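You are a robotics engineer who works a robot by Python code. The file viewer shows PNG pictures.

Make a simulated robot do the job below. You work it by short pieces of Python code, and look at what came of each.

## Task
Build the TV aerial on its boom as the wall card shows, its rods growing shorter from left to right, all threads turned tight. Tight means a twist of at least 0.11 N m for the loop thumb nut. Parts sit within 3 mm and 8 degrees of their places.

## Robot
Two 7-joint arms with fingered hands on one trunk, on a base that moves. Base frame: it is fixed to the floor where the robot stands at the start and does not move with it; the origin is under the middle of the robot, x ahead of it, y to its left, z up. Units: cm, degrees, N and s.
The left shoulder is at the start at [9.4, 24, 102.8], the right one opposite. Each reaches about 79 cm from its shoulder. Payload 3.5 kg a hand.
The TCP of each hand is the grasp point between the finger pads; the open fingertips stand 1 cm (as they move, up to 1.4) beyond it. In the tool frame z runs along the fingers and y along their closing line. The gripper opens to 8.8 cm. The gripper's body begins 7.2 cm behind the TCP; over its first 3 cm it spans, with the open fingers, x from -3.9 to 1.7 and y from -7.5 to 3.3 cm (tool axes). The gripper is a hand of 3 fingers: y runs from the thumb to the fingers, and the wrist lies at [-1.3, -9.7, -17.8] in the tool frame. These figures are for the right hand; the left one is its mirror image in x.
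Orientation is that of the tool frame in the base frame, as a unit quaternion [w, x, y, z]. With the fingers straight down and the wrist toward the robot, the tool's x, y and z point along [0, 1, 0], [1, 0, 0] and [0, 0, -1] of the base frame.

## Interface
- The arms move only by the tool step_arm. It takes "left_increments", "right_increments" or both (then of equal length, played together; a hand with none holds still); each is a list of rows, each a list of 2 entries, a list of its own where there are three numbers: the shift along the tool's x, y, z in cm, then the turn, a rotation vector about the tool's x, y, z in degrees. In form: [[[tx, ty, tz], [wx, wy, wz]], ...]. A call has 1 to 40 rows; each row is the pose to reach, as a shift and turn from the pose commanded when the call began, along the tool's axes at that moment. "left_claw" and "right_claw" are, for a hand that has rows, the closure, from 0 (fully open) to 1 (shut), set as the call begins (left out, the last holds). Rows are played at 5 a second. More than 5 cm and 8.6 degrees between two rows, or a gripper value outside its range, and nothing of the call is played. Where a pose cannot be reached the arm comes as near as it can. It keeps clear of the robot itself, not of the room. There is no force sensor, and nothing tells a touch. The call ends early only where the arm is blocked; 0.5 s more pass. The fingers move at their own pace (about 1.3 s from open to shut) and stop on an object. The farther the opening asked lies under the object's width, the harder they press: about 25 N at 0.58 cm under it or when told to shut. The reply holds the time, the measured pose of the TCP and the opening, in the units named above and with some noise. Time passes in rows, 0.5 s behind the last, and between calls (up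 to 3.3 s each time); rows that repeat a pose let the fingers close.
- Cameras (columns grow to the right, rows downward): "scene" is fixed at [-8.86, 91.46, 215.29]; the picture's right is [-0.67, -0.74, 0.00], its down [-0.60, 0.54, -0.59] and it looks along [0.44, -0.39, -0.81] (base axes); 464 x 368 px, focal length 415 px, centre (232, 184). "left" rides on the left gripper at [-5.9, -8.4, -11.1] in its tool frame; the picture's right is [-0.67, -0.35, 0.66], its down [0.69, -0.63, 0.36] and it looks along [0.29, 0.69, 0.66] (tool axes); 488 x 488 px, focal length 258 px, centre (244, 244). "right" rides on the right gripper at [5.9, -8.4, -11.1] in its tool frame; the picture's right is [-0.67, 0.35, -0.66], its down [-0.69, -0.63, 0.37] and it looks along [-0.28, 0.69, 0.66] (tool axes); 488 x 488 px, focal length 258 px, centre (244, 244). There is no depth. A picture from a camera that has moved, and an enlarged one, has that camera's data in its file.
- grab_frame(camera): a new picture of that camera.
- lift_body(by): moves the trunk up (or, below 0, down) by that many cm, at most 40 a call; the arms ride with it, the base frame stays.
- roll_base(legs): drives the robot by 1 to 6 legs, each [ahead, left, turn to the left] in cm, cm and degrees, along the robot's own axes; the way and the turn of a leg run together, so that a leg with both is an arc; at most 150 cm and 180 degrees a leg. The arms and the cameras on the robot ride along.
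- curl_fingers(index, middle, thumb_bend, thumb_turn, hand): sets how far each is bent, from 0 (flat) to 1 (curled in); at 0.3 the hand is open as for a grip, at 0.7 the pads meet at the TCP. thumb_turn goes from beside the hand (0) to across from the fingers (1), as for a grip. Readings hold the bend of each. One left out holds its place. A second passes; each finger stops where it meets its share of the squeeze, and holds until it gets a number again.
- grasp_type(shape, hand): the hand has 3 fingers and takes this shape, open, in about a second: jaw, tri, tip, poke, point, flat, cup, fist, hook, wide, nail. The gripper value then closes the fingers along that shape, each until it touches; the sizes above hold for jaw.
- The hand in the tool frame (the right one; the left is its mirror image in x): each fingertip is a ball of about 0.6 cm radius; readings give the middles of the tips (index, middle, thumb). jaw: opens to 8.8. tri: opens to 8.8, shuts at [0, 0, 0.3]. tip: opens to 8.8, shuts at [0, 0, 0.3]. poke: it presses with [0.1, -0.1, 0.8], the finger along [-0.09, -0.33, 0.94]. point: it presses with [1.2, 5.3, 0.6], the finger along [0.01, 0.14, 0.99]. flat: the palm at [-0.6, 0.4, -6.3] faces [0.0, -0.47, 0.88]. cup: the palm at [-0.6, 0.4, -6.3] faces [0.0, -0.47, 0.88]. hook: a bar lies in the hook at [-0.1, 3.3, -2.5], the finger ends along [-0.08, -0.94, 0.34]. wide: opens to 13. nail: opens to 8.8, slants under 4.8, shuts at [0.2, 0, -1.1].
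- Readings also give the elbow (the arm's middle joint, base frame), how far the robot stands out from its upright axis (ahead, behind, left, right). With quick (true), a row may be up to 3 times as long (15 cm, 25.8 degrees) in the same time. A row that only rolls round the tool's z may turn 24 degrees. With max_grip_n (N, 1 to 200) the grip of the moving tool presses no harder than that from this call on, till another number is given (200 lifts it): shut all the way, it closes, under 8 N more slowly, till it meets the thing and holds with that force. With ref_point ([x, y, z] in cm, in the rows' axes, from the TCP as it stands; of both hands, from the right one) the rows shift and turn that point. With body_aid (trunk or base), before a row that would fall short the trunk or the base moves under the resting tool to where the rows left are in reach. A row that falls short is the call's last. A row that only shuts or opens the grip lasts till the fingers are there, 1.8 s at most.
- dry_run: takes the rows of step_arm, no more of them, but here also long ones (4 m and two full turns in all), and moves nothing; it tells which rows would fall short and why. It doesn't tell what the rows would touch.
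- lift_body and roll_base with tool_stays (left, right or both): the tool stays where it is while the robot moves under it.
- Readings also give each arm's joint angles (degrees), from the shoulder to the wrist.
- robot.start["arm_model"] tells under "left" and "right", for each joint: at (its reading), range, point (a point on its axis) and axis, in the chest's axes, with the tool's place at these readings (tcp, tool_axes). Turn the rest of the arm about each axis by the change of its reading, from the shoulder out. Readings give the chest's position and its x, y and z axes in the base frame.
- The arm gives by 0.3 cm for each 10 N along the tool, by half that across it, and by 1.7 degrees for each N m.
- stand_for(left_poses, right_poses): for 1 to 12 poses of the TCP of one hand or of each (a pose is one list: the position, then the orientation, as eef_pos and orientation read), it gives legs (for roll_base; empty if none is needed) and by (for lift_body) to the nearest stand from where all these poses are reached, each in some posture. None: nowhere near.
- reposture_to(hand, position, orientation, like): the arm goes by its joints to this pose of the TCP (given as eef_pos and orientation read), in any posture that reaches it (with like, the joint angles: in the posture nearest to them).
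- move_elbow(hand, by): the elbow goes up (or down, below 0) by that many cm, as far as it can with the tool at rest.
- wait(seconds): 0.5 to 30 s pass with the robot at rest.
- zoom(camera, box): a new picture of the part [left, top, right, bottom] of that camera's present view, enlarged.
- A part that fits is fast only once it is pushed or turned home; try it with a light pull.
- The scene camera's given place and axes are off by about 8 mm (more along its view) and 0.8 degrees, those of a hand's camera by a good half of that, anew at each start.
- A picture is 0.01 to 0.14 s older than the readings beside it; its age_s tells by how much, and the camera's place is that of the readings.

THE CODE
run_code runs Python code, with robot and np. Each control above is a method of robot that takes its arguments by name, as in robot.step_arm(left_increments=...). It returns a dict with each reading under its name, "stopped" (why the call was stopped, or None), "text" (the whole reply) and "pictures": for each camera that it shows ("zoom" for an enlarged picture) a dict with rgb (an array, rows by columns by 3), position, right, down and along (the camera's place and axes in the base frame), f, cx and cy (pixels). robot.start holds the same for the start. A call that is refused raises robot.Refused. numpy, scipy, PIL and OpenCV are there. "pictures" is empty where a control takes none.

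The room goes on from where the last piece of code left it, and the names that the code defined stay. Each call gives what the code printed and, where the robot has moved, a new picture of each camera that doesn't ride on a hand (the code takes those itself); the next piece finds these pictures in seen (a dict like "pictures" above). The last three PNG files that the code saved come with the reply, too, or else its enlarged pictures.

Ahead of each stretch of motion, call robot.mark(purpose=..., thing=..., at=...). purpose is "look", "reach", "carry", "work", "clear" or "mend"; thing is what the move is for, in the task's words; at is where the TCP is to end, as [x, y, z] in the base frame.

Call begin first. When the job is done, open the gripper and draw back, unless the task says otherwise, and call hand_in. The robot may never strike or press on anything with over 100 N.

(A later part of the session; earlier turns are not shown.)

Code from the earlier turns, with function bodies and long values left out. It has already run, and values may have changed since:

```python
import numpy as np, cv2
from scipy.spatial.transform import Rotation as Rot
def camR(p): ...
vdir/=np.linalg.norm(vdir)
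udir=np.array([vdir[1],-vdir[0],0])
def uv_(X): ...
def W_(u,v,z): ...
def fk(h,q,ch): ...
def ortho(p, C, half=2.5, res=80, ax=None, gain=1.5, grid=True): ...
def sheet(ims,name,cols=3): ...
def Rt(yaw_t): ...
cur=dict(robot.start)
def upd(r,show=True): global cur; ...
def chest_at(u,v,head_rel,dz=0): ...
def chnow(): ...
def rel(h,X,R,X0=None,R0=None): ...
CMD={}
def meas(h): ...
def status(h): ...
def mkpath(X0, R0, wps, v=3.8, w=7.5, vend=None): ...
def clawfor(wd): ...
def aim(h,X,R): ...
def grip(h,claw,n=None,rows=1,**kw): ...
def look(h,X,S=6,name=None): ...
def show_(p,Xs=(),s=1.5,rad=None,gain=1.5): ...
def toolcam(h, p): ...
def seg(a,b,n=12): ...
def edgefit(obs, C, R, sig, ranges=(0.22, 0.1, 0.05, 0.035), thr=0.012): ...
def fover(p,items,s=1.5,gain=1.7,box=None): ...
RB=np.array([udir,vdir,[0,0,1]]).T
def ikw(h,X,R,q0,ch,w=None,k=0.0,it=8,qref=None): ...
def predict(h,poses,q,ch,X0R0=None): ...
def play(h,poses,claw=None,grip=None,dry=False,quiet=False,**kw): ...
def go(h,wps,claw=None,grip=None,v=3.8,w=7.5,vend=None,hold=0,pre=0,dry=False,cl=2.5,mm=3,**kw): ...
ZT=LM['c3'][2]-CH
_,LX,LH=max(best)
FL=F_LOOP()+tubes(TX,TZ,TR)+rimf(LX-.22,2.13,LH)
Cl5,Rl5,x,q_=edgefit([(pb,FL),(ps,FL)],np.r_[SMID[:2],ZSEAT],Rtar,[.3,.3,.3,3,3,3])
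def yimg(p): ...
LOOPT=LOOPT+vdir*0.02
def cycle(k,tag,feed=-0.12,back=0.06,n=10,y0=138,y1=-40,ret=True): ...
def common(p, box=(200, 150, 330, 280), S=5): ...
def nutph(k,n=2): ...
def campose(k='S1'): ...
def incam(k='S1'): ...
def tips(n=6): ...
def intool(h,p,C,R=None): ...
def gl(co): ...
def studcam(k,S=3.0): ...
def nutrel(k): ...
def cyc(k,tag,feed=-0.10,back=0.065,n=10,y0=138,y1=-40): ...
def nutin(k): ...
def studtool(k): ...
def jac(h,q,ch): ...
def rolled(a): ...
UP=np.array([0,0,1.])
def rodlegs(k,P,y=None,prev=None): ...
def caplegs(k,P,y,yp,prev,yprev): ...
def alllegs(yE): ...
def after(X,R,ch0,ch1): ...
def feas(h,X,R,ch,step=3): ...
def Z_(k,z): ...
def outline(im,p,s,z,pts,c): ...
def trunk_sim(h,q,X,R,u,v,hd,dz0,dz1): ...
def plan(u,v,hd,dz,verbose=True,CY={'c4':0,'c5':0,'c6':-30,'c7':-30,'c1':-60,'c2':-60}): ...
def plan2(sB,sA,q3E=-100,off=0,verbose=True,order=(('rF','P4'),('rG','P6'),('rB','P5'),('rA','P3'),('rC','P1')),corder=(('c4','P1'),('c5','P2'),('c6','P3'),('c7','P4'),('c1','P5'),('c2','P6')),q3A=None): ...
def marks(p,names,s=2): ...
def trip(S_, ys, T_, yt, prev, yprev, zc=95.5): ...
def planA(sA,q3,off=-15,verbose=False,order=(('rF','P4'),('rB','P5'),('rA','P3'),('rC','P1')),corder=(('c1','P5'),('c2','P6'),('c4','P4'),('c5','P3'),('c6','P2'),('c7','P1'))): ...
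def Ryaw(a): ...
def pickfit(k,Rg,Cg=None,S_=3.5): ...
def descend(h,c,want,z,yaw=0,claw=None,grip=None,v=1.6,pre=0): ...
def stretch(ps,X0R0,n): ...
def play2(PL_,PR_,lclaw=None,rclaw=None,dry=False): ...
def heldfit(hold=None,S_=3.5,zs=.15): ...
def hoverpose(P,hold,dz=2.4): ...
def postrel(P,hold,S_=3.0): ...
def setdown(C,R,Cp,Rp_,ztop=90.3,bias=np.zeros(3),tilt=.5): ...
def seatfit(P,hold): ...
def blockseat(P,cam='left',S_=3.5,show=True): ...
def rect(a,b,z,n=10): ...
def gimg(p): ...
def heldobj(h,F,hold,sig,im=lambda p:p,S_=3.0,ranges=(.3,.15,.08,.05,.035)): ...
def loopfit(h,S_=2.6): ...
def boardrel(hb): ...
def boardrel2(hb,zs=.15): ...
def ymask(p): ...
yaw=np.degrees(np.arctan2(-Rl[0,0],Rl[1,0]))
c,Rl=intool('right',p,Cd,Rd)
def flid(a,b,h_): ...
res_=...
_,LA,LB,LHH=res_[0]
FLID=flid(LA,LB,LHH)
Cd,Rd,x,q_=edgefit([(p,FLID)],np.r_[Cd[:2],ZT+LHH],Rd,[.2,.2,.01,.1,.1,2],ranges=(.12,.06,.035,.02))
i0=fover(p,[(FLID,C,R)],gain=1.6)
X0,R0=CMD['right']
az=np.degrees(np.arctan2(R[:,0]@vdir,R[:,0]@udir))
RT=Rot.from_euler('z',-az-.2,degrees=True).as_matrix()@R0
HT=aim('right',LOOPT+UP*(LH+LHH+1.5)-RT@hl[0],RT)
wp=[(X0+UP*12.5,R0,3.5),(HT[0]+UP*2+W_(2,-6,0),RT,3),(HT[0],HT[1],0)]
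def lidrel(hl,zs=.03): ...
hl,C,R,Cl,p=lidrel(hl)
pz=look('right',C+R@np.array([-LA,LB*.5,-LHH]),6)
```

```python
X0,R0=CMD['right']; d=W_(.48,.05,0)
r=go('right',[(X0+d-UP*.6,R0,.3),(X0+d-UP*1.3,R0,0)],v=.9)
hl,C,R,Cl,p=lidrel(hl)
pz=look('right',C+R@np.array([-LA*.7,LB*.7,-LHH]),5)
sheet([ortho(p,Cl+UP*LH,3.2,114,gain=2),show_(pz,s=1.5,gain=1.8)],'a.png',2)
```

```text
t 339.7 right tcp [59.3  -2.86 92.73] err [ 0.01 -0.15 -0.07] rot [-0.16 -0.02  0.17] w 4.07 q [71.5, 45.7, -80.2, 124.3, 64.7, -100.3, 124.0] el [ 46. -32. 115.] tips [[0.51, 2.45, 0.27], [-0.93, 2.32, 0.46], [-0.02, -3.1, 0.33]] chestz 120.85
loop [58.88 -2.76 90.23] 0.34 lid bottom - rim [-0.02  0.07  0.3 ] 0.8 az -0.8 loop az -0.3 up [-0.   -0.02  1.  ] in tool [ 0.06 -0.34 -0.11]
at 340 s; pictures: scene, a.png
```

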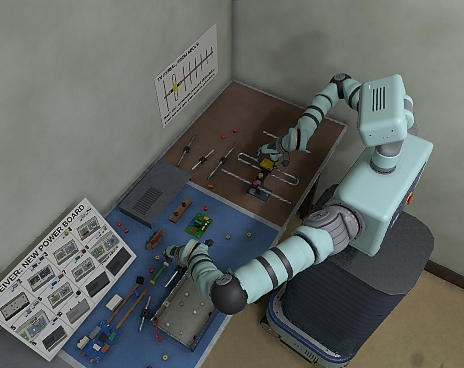

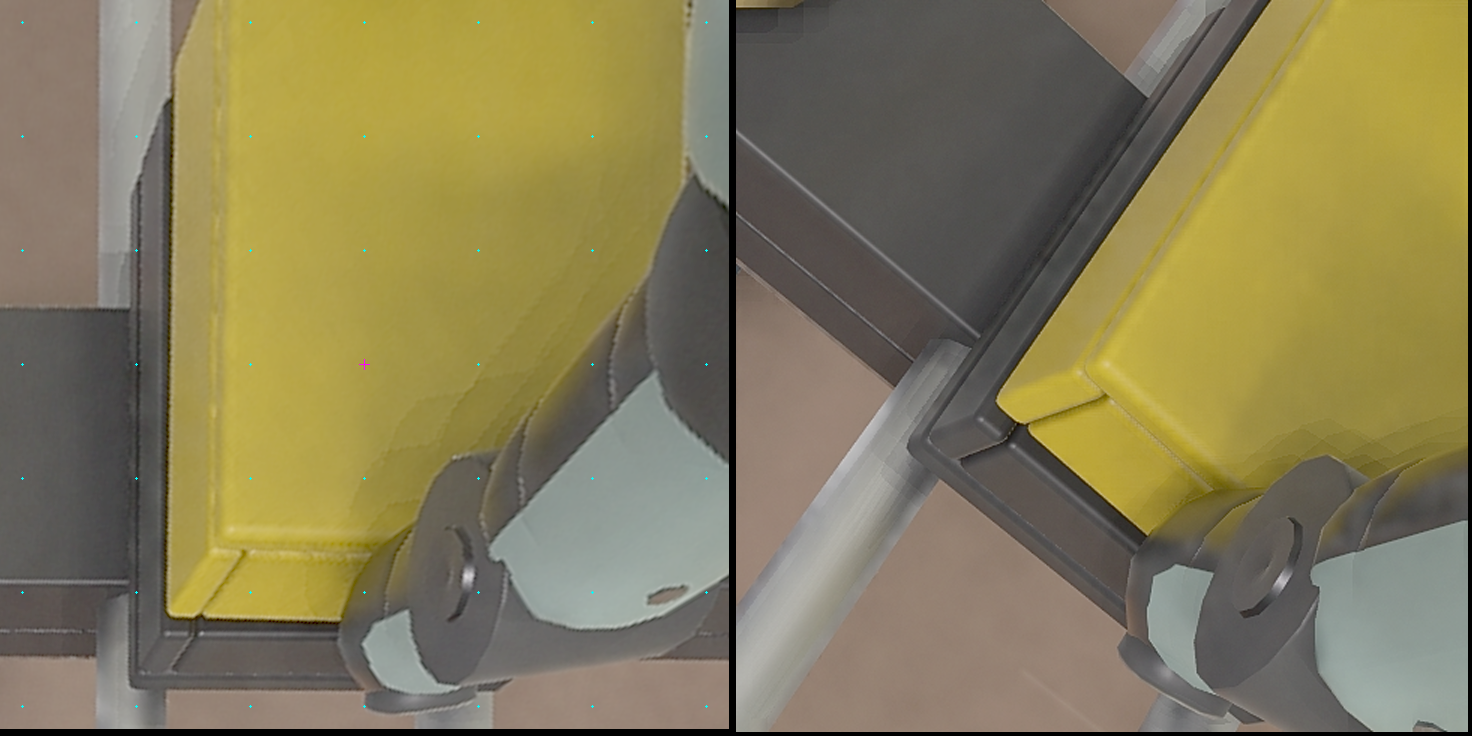

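```python
X0,R0=CMD['right']; G_=Rot.from_euler('z',.4,degrees=True).as_matrix(); d=W_(0,-.05,0)
r=play('right',[(X0+d-UP*z,G_@R0) for z in(.12,.3)],claw=1.0,grip=18)
hl,C,R,Cl,p=lidrel(hl,.08); pz0=look('right',C+R@np.array([-LA*.7,LB*.7,-LHH]),5); i0=ortho(p,Cl+UP*LH,3.2,114,gain=2)
sheet([i0,show_(pz0,s=1.5,gain=1.8)],'a.png',2)
```

```text
t 340.4 right tcp [59.27 -2.97 92.6 ] err [-0.01 -0.21  0.1 ] rot [-0.2  -0.28  0.23] w 3.86 q [71.3, 45.9, -80.2, 124.3, 64.2, -99.6, 123.1] el [ 46. -33. 115.] tips [[0.41, 2.39, 0.33], [-0.89, 2.44, 0.3], [0.11, -3.12, 0.32]] chestz 120.78
loop [58.85 -2.64 90.19] 0.37 lid bottom - rim [-0.04  0.02  0.27] 0.86 az -1.6 loop az -0.4 up [-0.   -0.01  1.  ] in tool [ 0.07 -0.32 -0.17]
at 340 s; pictures: scene, a.png
```

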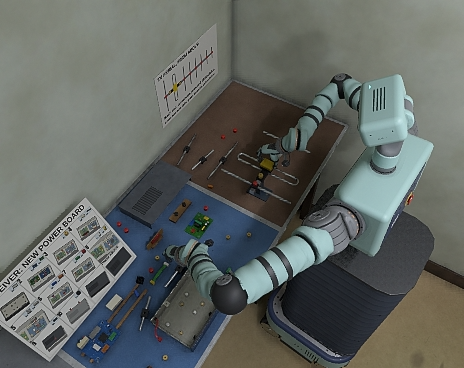

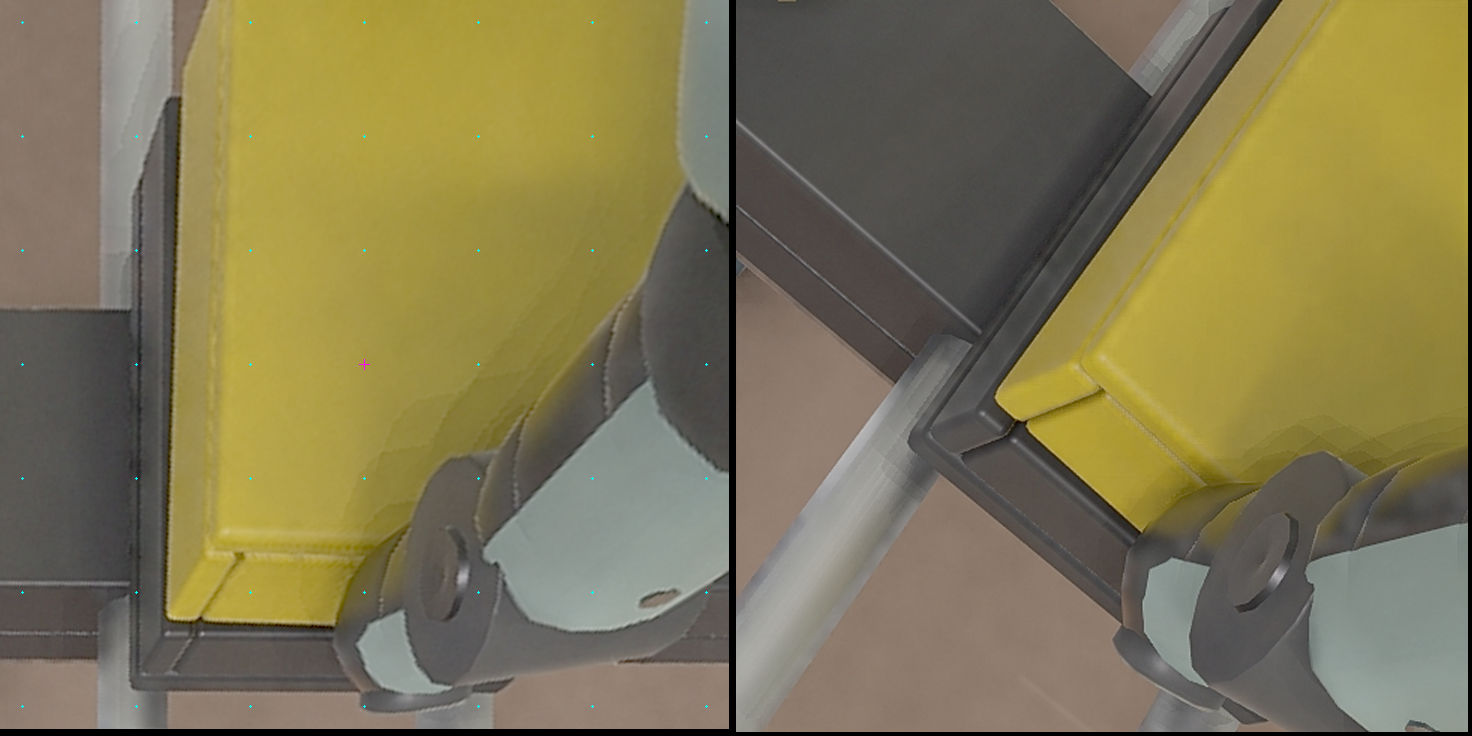

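```python
X0,R0=CMD['right']; G_=Rot.from_euler('z',.8,degrees=True).as_matrix()
robot.mark(purpose='work',thing='press the yellow lid home',at=[round(float(x),1) for x in X0-UP*.3])
r=play('right',[(X0-UP*z,G_@R0) for z in(.35,.7)]); print(r['chest axes'][2])
hl,C,R,Cl,p=lidrel(hl,.15); pz1=look('right',C+R@np.array([-LA*.7,LB*.7,-LHH]),5); i0=ortho(p,Cl+UP*LH,3.2,114,gain=2)
sheet([i0,show_(pz1,s=1.5,gain=1.8)],'a.png',2)
```

```text
t 341.1 right tcp [59.36 -2.93 92.45] err [ 0.07 -0.17  0.65] rot [-0.29 -0.21 -0.03] w 3.87 q [70.8, 46.0, -80.3, 123.8, 63.0, -98.1, 121.5] el [ 45. -32. 115.] tips [[0.45, 2.28, 0.28], [-0.92, 2.31, 0.28], [0.11, -3.12, 0.21]] chestz 120.79
[0.0771, 0.0174, 0.9969]
loop [59.1  -2.9  90.11] 0.28 lid bottom - rim [-0.25  0.02 -0.02] 0.84 az -0.8 loop az -0.3 up [-0.05 -0.01  1.  ] in tool [ 0.03 -0.29 -0.12]
at 341 s; pictures: scene, a.png
```

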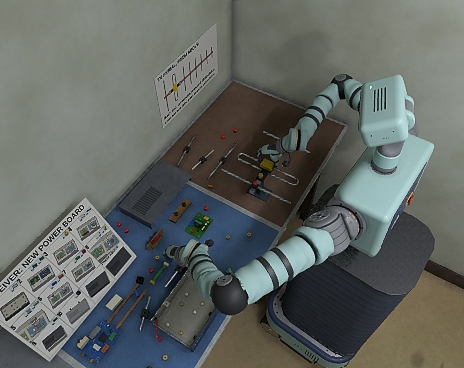

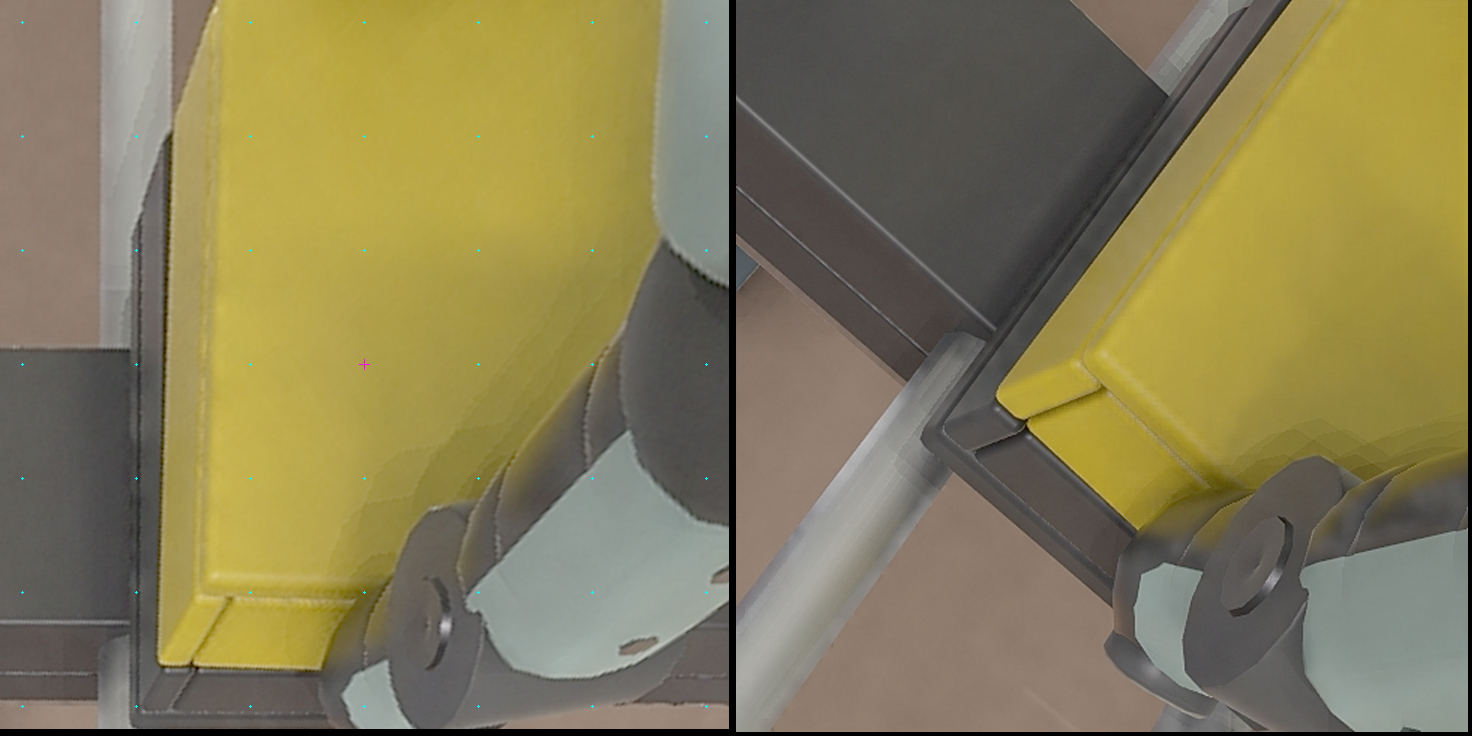

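```python
pf=look('right',C+R@np.array([LA*.8,LB,-LHH]),6); ps=look('scene',LOOPT+UP*1.5,6)
sheet([show_(pf,s=1.9,gain=2),show_(ps,s=2,gain=1.8)],'a.png',2)
```

```text
at 341 s; pictures: a.png
```

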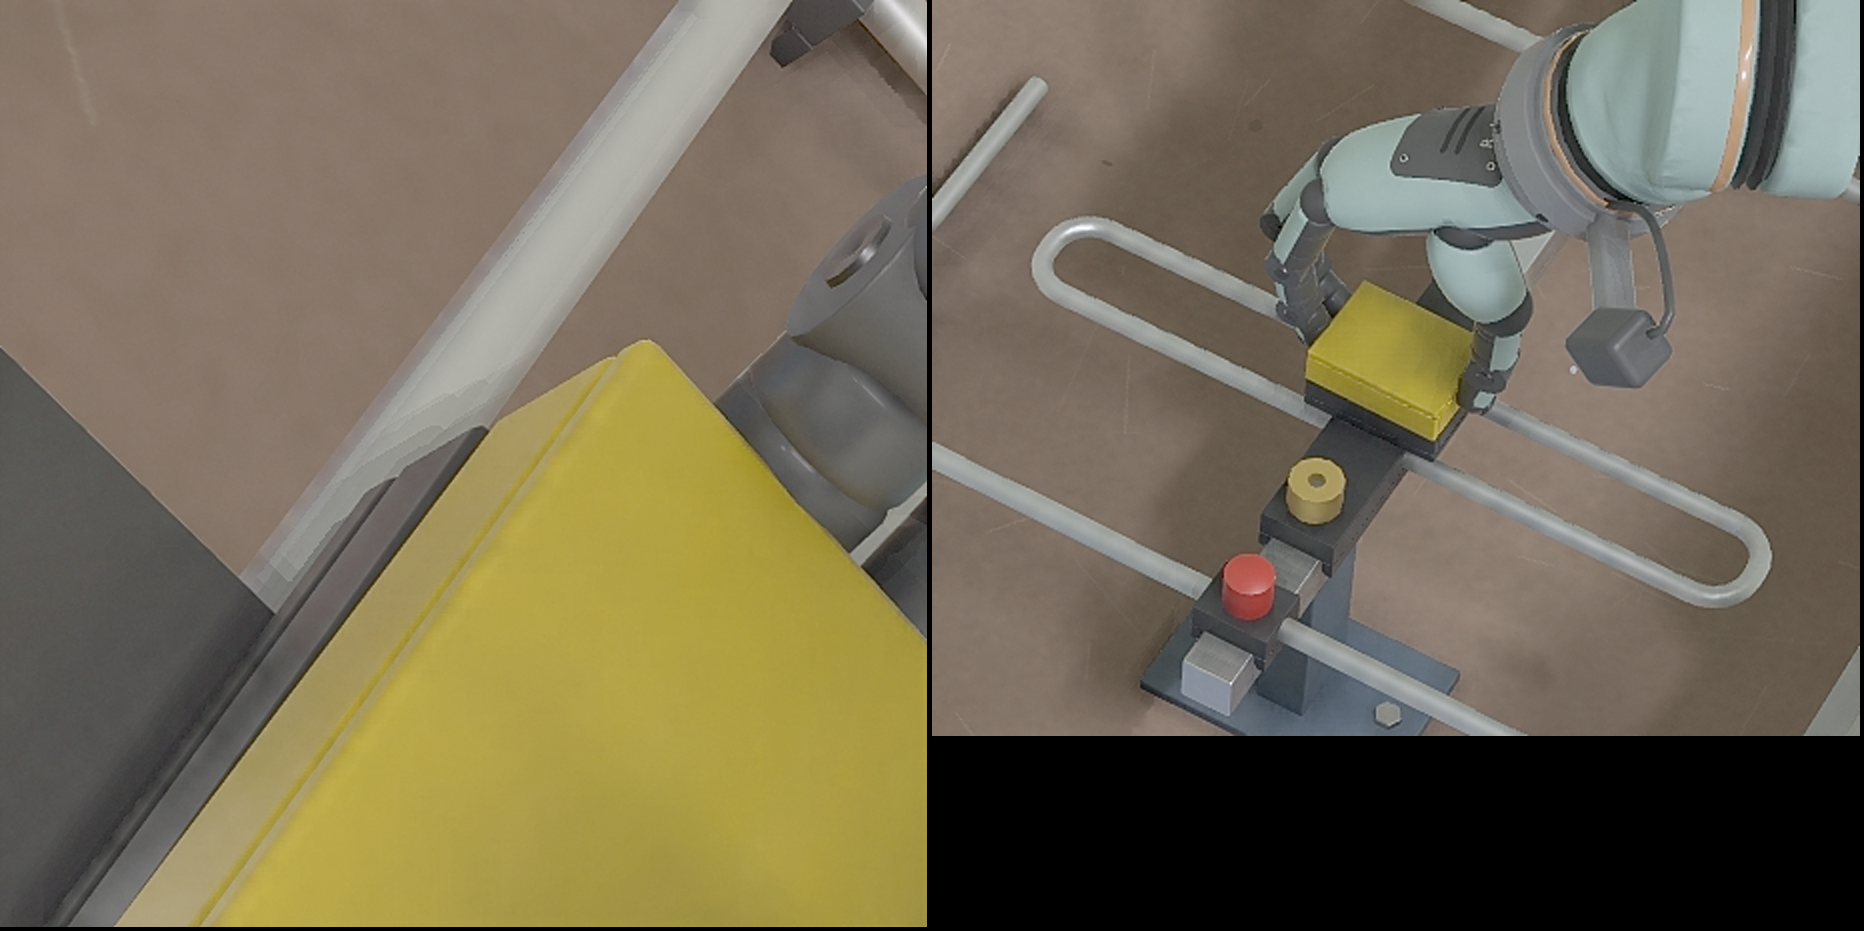

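```python
X0,R0=CMD['right']
robot.mark(purpose='work',thing='light pull on the yellow lid',at=[round(float(x),1) for x in X0+UP*1.05])
r=play('right',[(X0+UP*z,R0) for z in(.35,.65,.9,1.1)],claw=1.0,grip=4); print(r['chest axes'][2])
pf=look('right',C+R@np.array([LA*.8,LB,-LHH]),6); pz2=look('right',C+R@np.array([-LA*.7,LB*.7,-LHH]),5)
sheet([show_(pf,s=1.9,gain=2),show_(pz2,s=1.9,gain=1.8)],'a.png',2)
```

```text
t 342.4 right tcp [59.28 -2.86 92.9 ] err [-0.01 -0.11  0.  ] rot [-0.13 -0.19 -0.12] w 4.31 q [71.4, 46.3, -79.9, 124.5, 64.3, -98.9, 121.8] el [ 45. -32. 115.] tips [[0.47, 2.39, 0.22], [-0.86, 2.46, 0.34], [-0.06, -3.19, 0.32]] chestz 120.76
[0.0788, 0.0178, 0.9967]
at 342 s; pictures: scene, a.png
```

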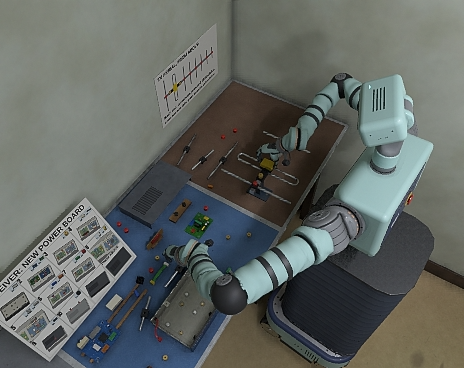

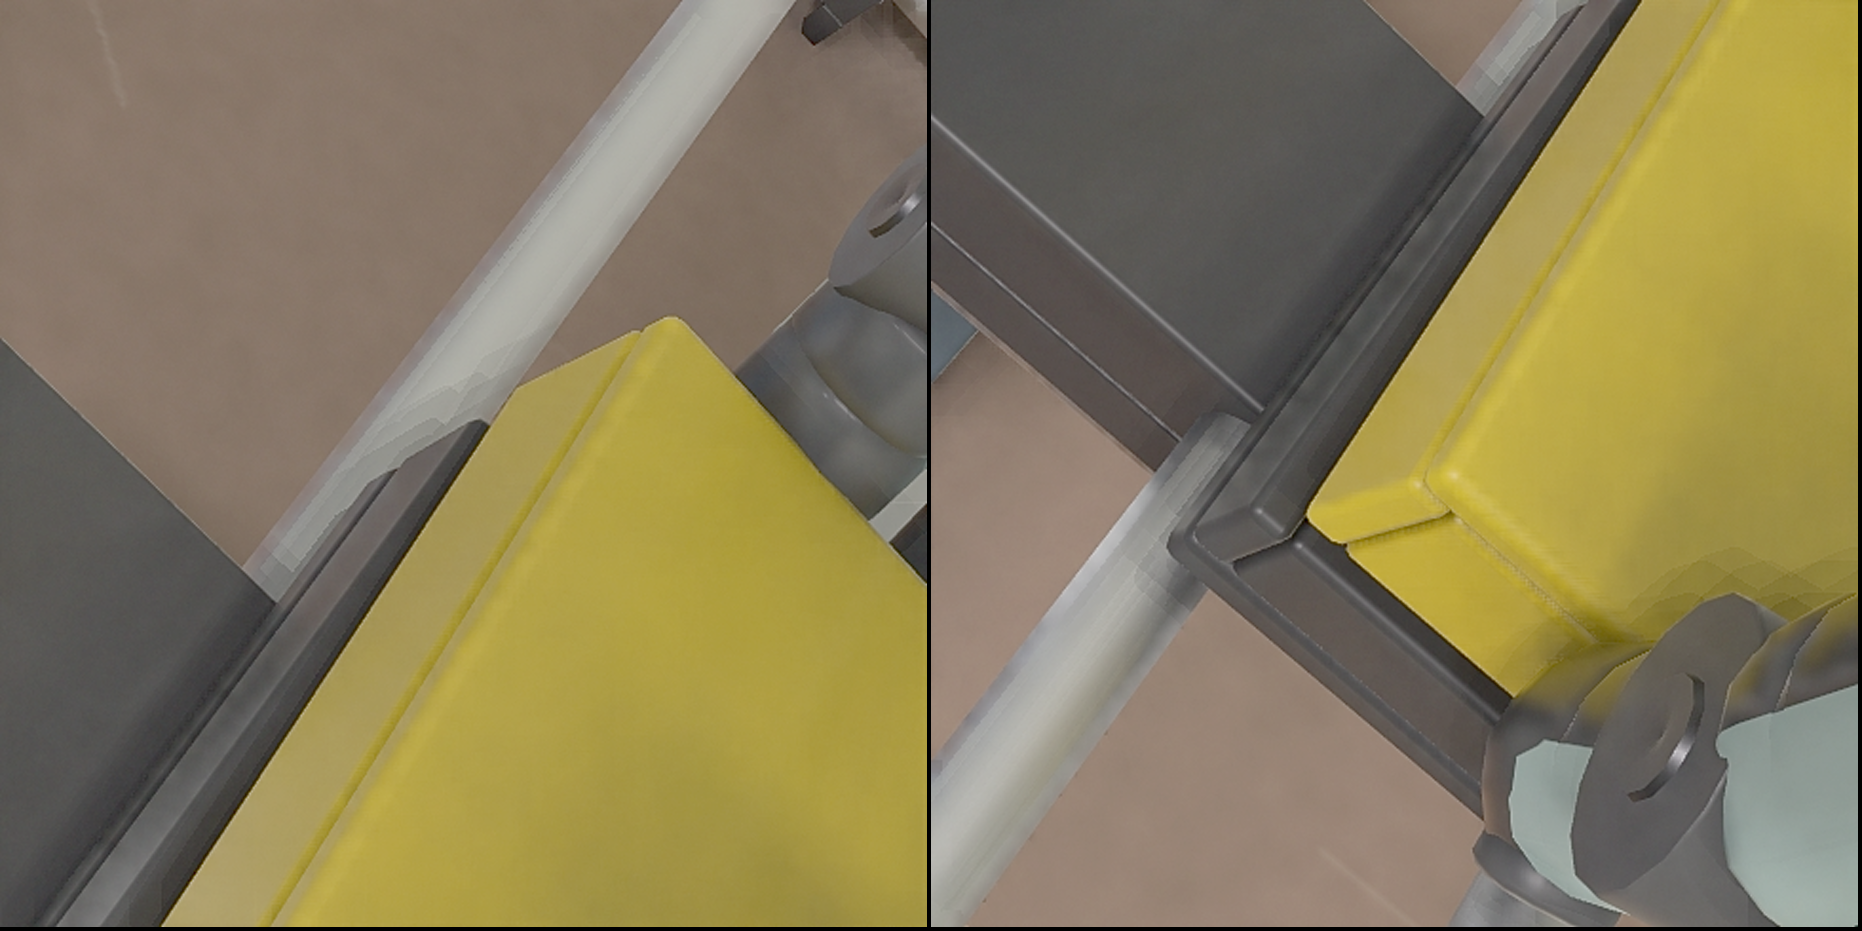

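```python
X0,R0=CMD['right']
robot.mark(purpose='mend',thing='yellow lid',at=[round(float(x),1) for x in X0+UP*.8])
r=play('right',[(X0+UP*z,R0) for z in(.4,.8)],claw=1.0,grip=20); print(r['chest axes'][2])
hl,C,R,Cl,p=lidrel(hl,.1)
pz=look('right',C+R@np.array([-LA*.2,LB,-LHH-.6]),4); ps=look('scene',LOOPT+UP*1.5,6)
sheet([ortho(p,Cl+UP*LH,3.2,114,gain=2),show_(pz,s=1.5,gain=2),show_(ps,s=1.5,gain=2),fover(p,[(FLID,C,R),(FL,Cl,Rl5)],gain=1.8)],'a.png',2)
```

```text
t 343.3 right tcp [59.2  -3.02 93.67] err [-0.09 -0.26 -0.03] rot [-0.13 -0.19 -0.12] w 3.72 q [72.3, 46.8, -79.3, 125.3, 65.9, -99.6, 122.1] el [ 46. -33. 116.] tips [[0.47, 2.39, 0.22], [-0.85, 2.46, 0.24], [-0.1, -3.06, 0.41]] chestz 120.76
[0.0792, 0.0175, 0.9967]
loop [58.88 -2.77 90.25] 0.38 lid bottom - rim [-0.1  -0.05  1.37] 0.78 az 1.4 loop az -0.4 up [ 0.01 -0.04  1.  ] in tool [ 0.06 -0.37 -0.21]
at 343 s; pictures: scene, a.png
```

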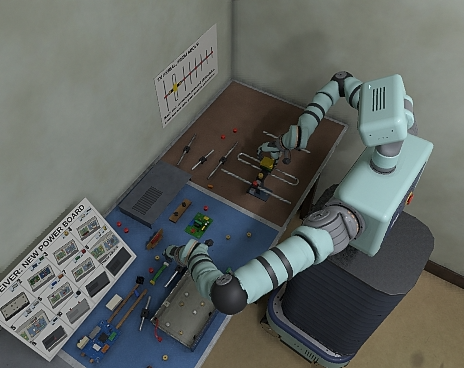

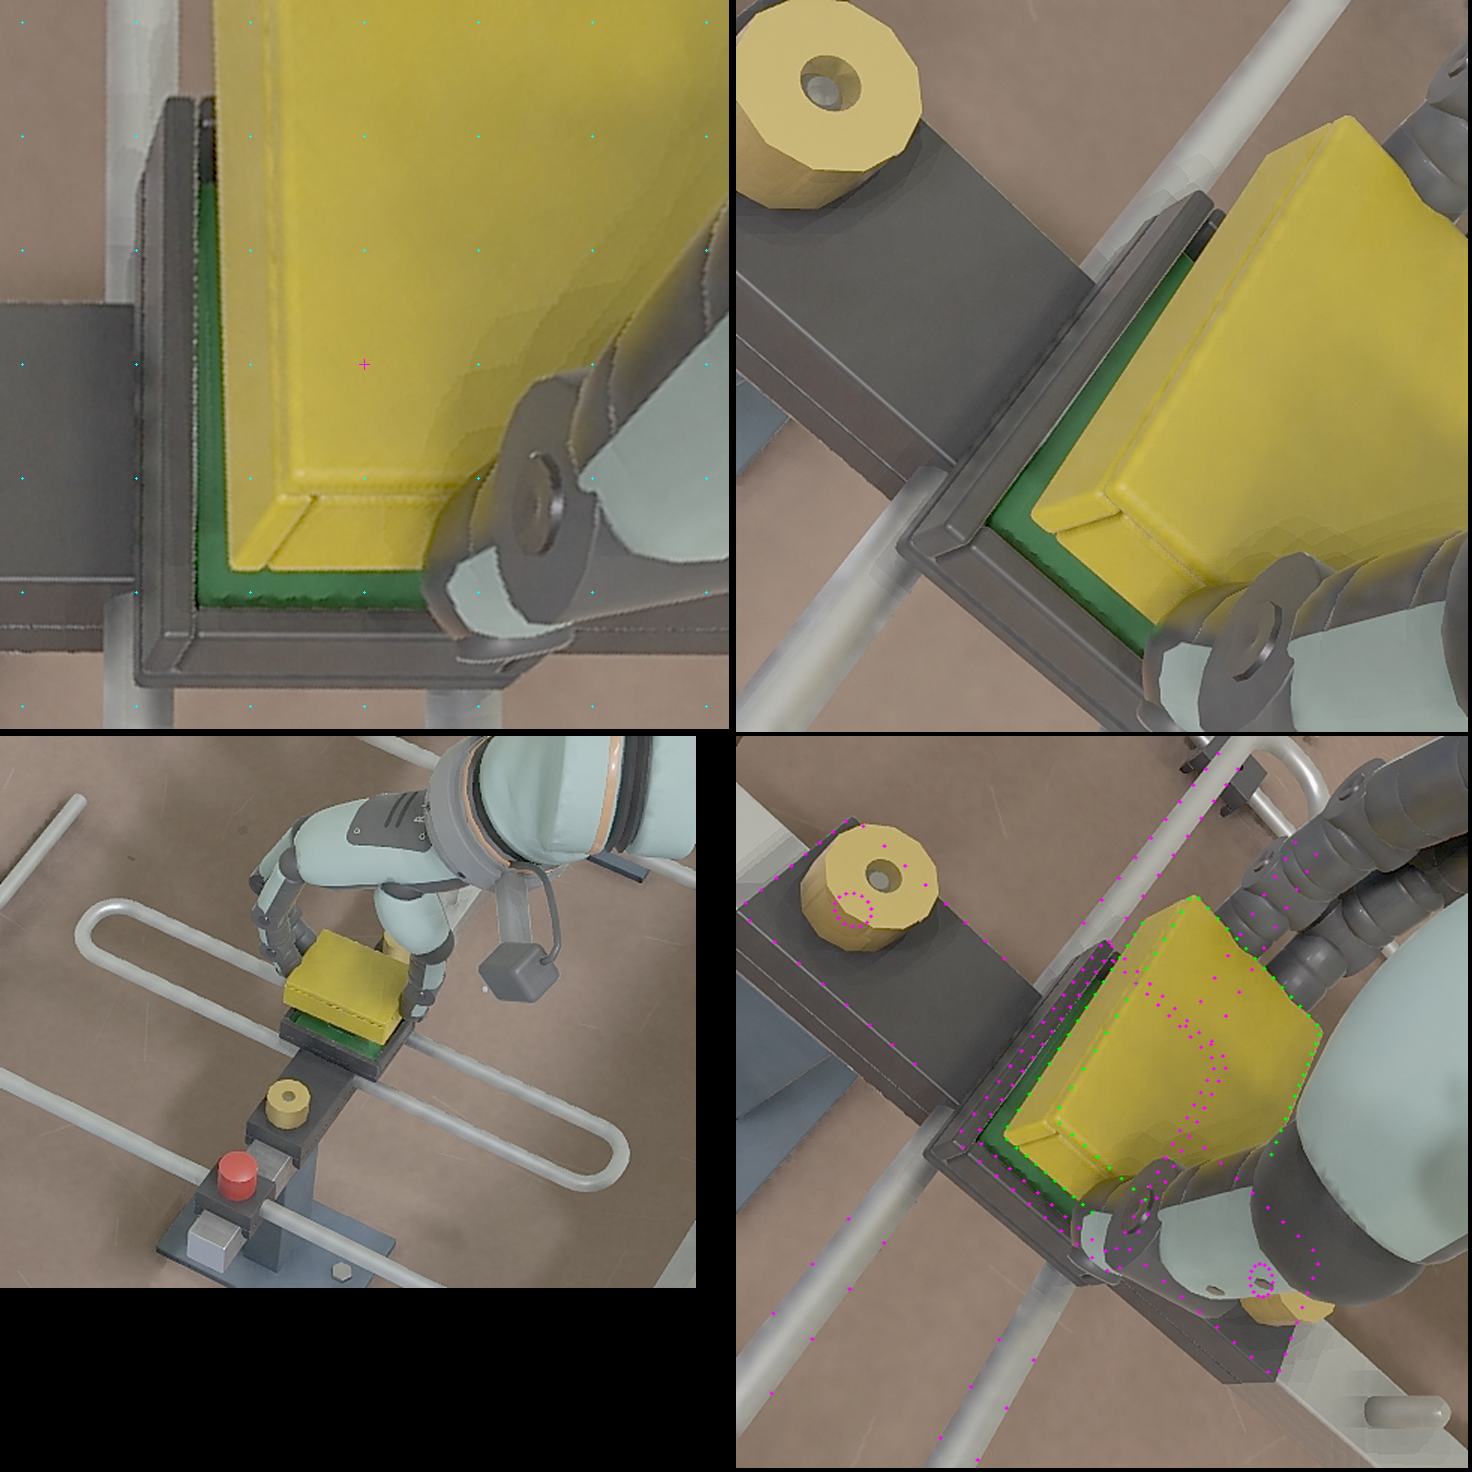

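```python
X0,R0=CMD['right']; G_=Rot.from_rotvec(np.radians(W_(-1.5,-.3,-1.7))).as_matrix(); bot=C-R[:,2]*LHH-meas('right')[0]; d=W_(.08,-.02,0)+(bot-G_@bot)*[1,1,0]
robot.mark(purpose='carry',thing='yellow lid onto the box of the loop',at=[round(float(x),1) for x in X0-UP*1.3])
r=play('right',[(X0+d*.8-UP*.35,G_@R0),(X0+d-UP*.75,G_@R0),(X0+d-UP*.95,G_@R0)]); print(r['chest axes'][2])
hl,C,R,Cl,p=lidrel(hl,.1)
def corners(C,R):
    pf=look('right',C+R@np.array([LA*.9,LB,-LHH]),8); pn=look('right',C+R@np.array([-LA*.9,LB,-LHH]),8); return [show_(pf,s=1.25,gain=2),show_(pn,s=1.25,gain=2)]
sheet([ortho(p,Cl+UP*LH,3.2,95,gain=2)]+corners(C,R),'a.png',3)
```

```text
t 344.1 right tcp [59.21 -2.85 92.86] err [-0.15 -0.09  0.11] rot [ 0.04 -0.17 -0.1 ] w 3.74 q [72.0, 44.9, -80.6, 124.0, 65.9, -102.6, 124.9] el [ 46. -32. 115.] tips [[0.47, 2.39, 0.22], [-0.85, 2.46, 0.24], [0.03, -3.09, 0.35]] chestz 120.76
[0.0788, 0.0177, 0.9967]
loop [58.99 -2.84 90.18] 0.38 lid bottom - rim [-0.25  0.07  0.57] 0.82 az -1.7 loop az -0.4 up [-0.02 -0.01  1.  ] in tool [ 0.15 -0.56 -0.31]
at 344 s; pictures: scene, a.png
```

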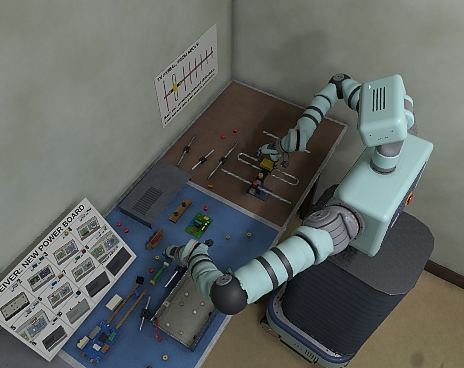

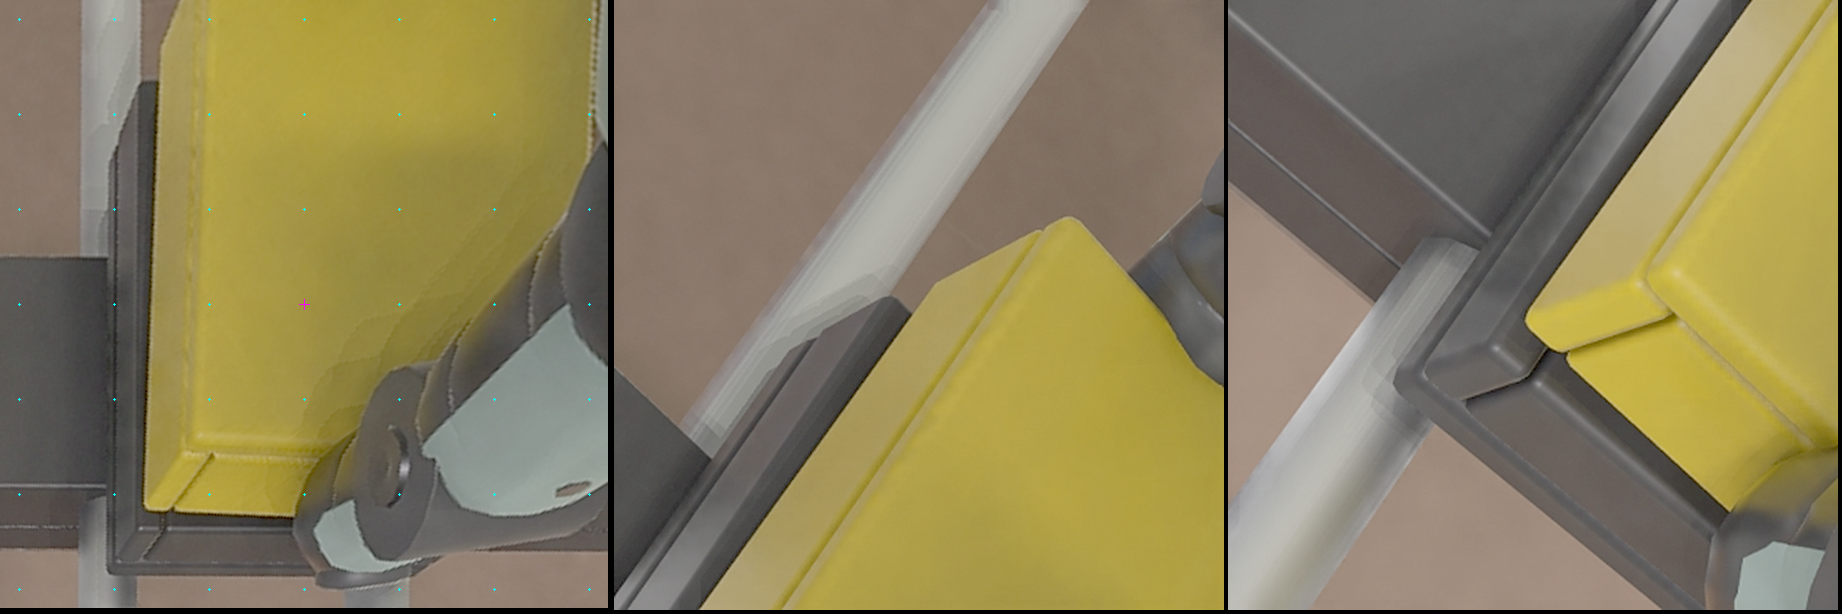

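```python
X0,R0=CMD['right']; G_=Rot.from_euler('z',1.2,degrees=True).as_matrix(); d=W_(.03,.02,0)
r=play('right',[(X0+d-UP*.25,G_@R0),(X0+d-UP*.5,G_@R0)]); print(r['chest axes'][2])
hl=(np.array([.07,-.38,-.17]),hl[1]); hl,C,R,Cl,p=lidrel(hl,.02)
sheet([ortho(p,Cl+UP*LH,3.2,95,gain=2)]+corners(C,R),'a.png',3)
```

```text
t 344.8 right tcp [59.33 -2.82 92.65] err [-0.06 -0.07  0.4 ] rot [-0.01 -0.27  0.05] w 3.72 q [71.7, 45.0, -80.5, 123.6, 64.9, -101.2, 123.1] el [ 46. -32. 115.] tips [[0.45, 2.33, 0.23], [-0.86, 2.26, 0.3], [0.12, -3.08, 0.25]] chestz 120.81
[0.0778, 0.0175, 0.9968]
loop [58.93 -2.88 90.15] 0.38 lid bottom - rim [-0.01  0.01  0.24] 0.81 az -1.2 loop az -0.3 up [-0.01 -0.    1.  ] in tool [ 0.08 -0.36 -0.18]
at 345 s; pictures: scene, a.png
```

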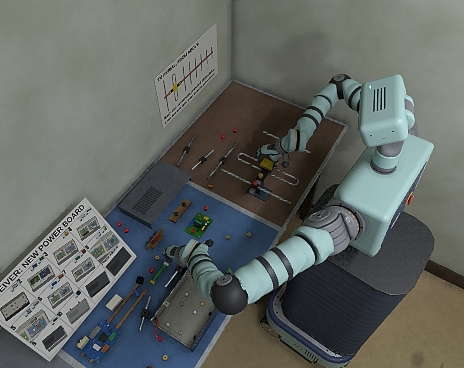

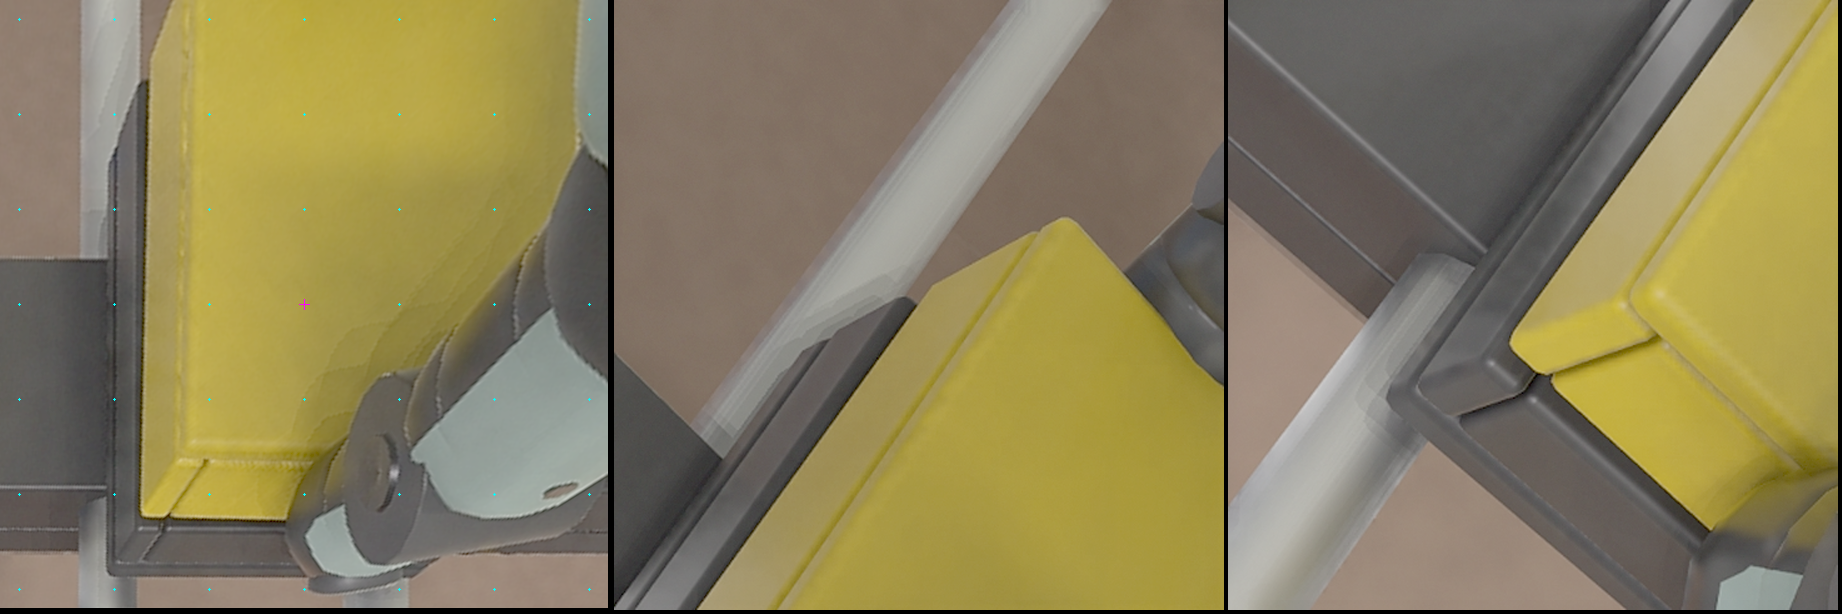

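```python
X0,R0=CMD['right']
robot.mark(purpose='work',thing='press the yellow lid home',at=[round(float(x),1) for x in X0])
def press(h,poses,**kw):
    a={h+'_increments':[rel(h,X,R,*CMD[h]) for X,R in poses]}
    if 'claw' in kw: a[h+'_claw']=float(kw['claw'])
    if 'grip' in kw: a['max_grip_n']=kw['grip']
    r=upd(robot.step_arm(**a),False); CMD[h]=poses[-1]; status(h); print('   chest',r['chest axes'][2],[l for l in r['text'].split('\n') if not any(l.startswith(s) for s in('time_s','left_','right_','trunk travel','robot x','stands out','chest ','left joints allow','right joints allow'))]); return r
r=press('right',[(X0-UP*z,R0) for z in(.5,1.0)],claw=1.0,grip=25)
hl,C,R,Cl,p=lidrel(hl,.1)
sheet([ortho(p,Cl+UP*LH,3.2,95,gain=2)]+corners(C,R),'a.png',3)
```

```text
t 345.5 right tcp [59.34 -2.81 92.31] err [-0.05 -0.06  1.06] rot [-0.19 -0.13  0.21] w 3.69 q [71.1, 44.7, -80.6, 122.9, 64.0, -100.6, 122.7] el [ 46. -32. 115.] tips [[0.48, 2.21, 0.23], [-0.86, 2.26, 0.3], [0.04, -3.2, 0.24]] chestz 120.87
   chest [0.0755, 0.0169, 0.997] []
loop [58.93 -2.79 90.11] 0.39 lid bottom - rim [0.06 0.01 0.  ] 0.86 az -0.3 loop az -0.4 up [-0.05 -0.01  1.  ] in tool [ 0.04 -0.39 -0.25]
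at 346 s; pictures: scene, a.png
```

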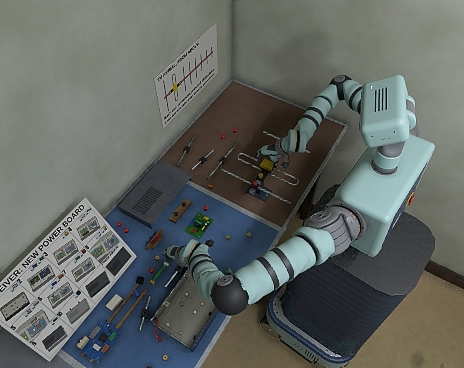

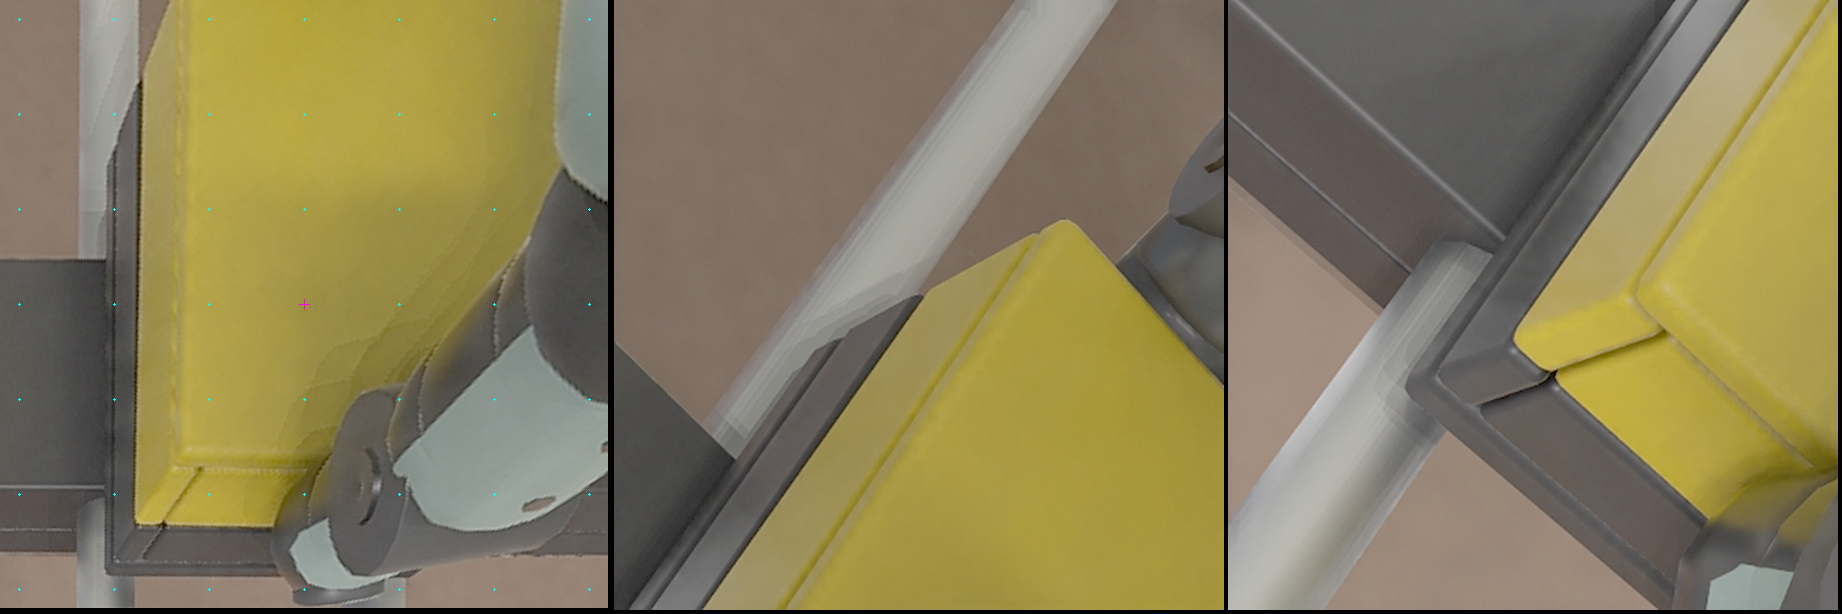

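```python
X0,R0=CMD['right']
robot.mark(purpose='work',thing='light pull on the yellow lid',at=[round(float(x),1) for x in X0+UP*1.55])
r=press('right',[(X0+UP*z,R0) for z in(.55,1.05,1.35,1.55)],claw=1.0,grip=5)
hl,C,R,Cl,p=lidrel(hl,.3)
sheet([ortho(p,Cl+UP*LH,3.2,95,gain=2)]+corners(C,R),'a.png',3)
```

```text
t 346.8 right tcp [59.38 -2.87 92.63] err [-0.01 -0.12 -0.17] rot [-0.1  -0.2   0.05] w 4.06 q [71.6, 45.1, -80.4, 124.1, 64.9, -101.5, 123.1] el [ 46. -32. 115.] tips [[0.53, 2.37, 0.3], [-0.89, 2.32, 0.37], [0.09, -3.33, 0.2]] chestz 120.8
   chest [0.0795, 0.0177, 0.9967] []
loop [58.92 -2.73 90.2 ] 0.38 lid bottom - rim [-0.14  0.08  0.25] 0.88 az -1.2 loop az -0.4 up [0. 0. 1.] in tool [ 0.17 -0.51 -0.18]
at 347 s; pictures: scene, a.png
```

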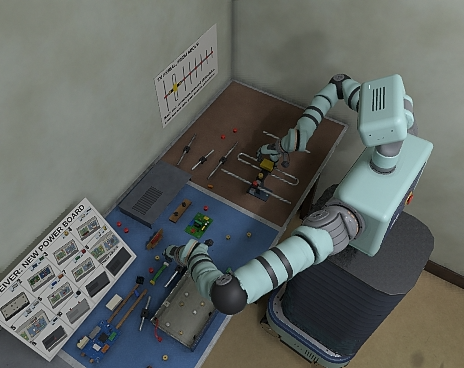

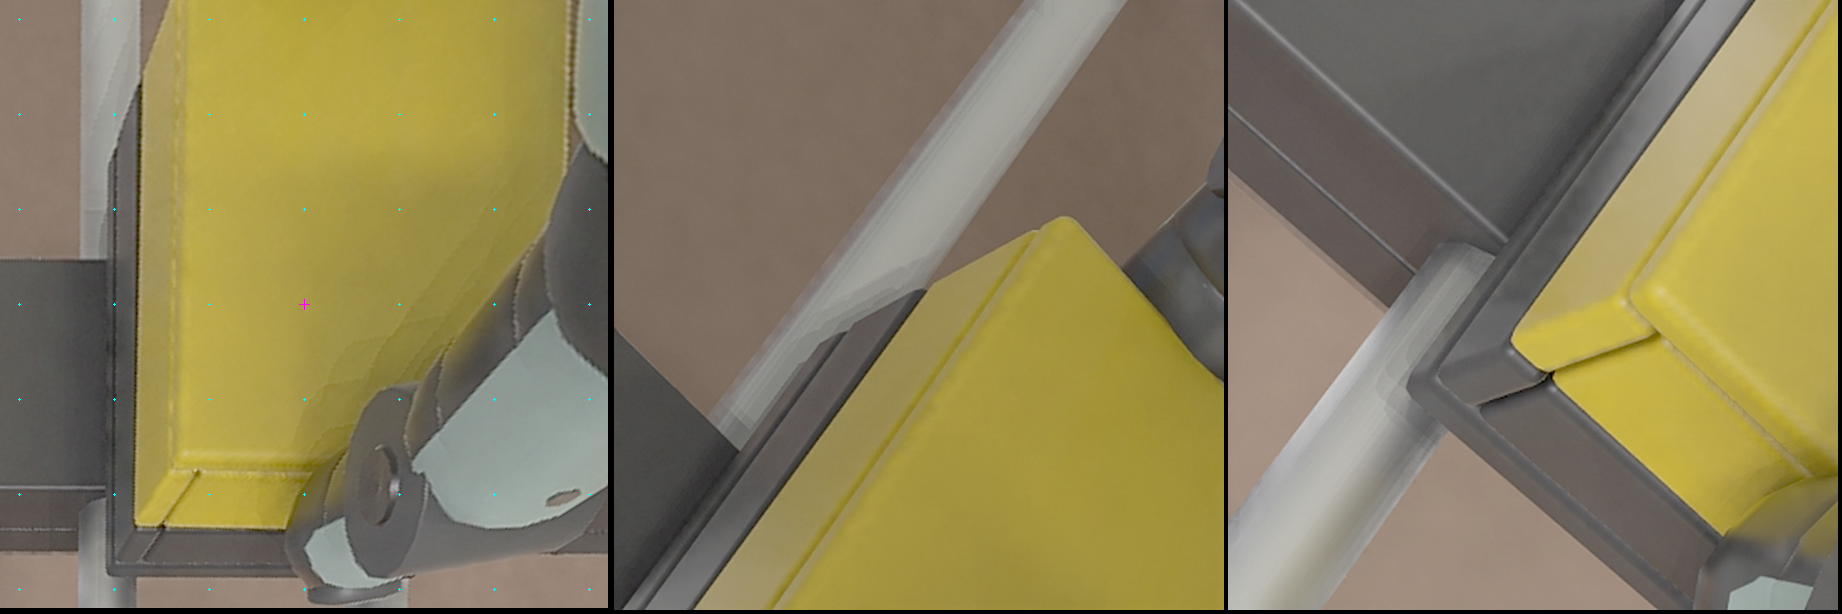

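```python
sA=(18,-2,-22,6); cB=chnow(); cA1=chest_at(*sA[:3],16); cA=chest_at(*sA)
X0,R0=CMD['right']; out=[]
for u in(36,41,46):
  for v in(-14,-20):
    for z in(102,108):
      for y in(30,60):
        X=W_(u,v,z); ps=mkpath(X0,R0,[(X0+UP*5,R0,3),(W_(56,-14,z),Rt(y*.6),5),(X,Rt(y),0)]); o=predict('right',ps,cur['right_joint angles'],cB)
        if o[:,12].max()>.3 or o[:,7].min()<3: continue
        Xa,Ra=after(X,Rt(y),cB,cA1); q=o[-1,:7].copy()
        for dz in np.linspace(16,6,6)[1:]: q=ikw('right',Xa-UP*(16-dz),Ra,q,chest_at(*sA[:3],dz),it=4)
        x_,r_,P_,_=fk('right',q,cA); El=uv_(P_[3]); Wr=uv_(P_[5]); E1=uv_(after(o[-1,8:11],R0,cB,cA1)[0])
        out.append((min(El[1],E1[1],Wr[1]),(u,v,z,y),uv_(x_).round(0),El.round(0),Wr.round(0),np.round(q).astype(int).tolist(),round(o[:,11].min(),1)))
out.sort(key=lambda a:-a[0])
for a in out[:12]: print(a)
```

```text
(np.float64(-52.28491270035931), (46, -20, 108, 60), array([ 38., -39.,  99.]), array([  4., -50., 124.]), array([ 31., -46., 117.]), [68, 128, -57, 144, 147, -45, -29], np.float64(1.5))
at 347 s; pictures: none, as the robot has not moved
```

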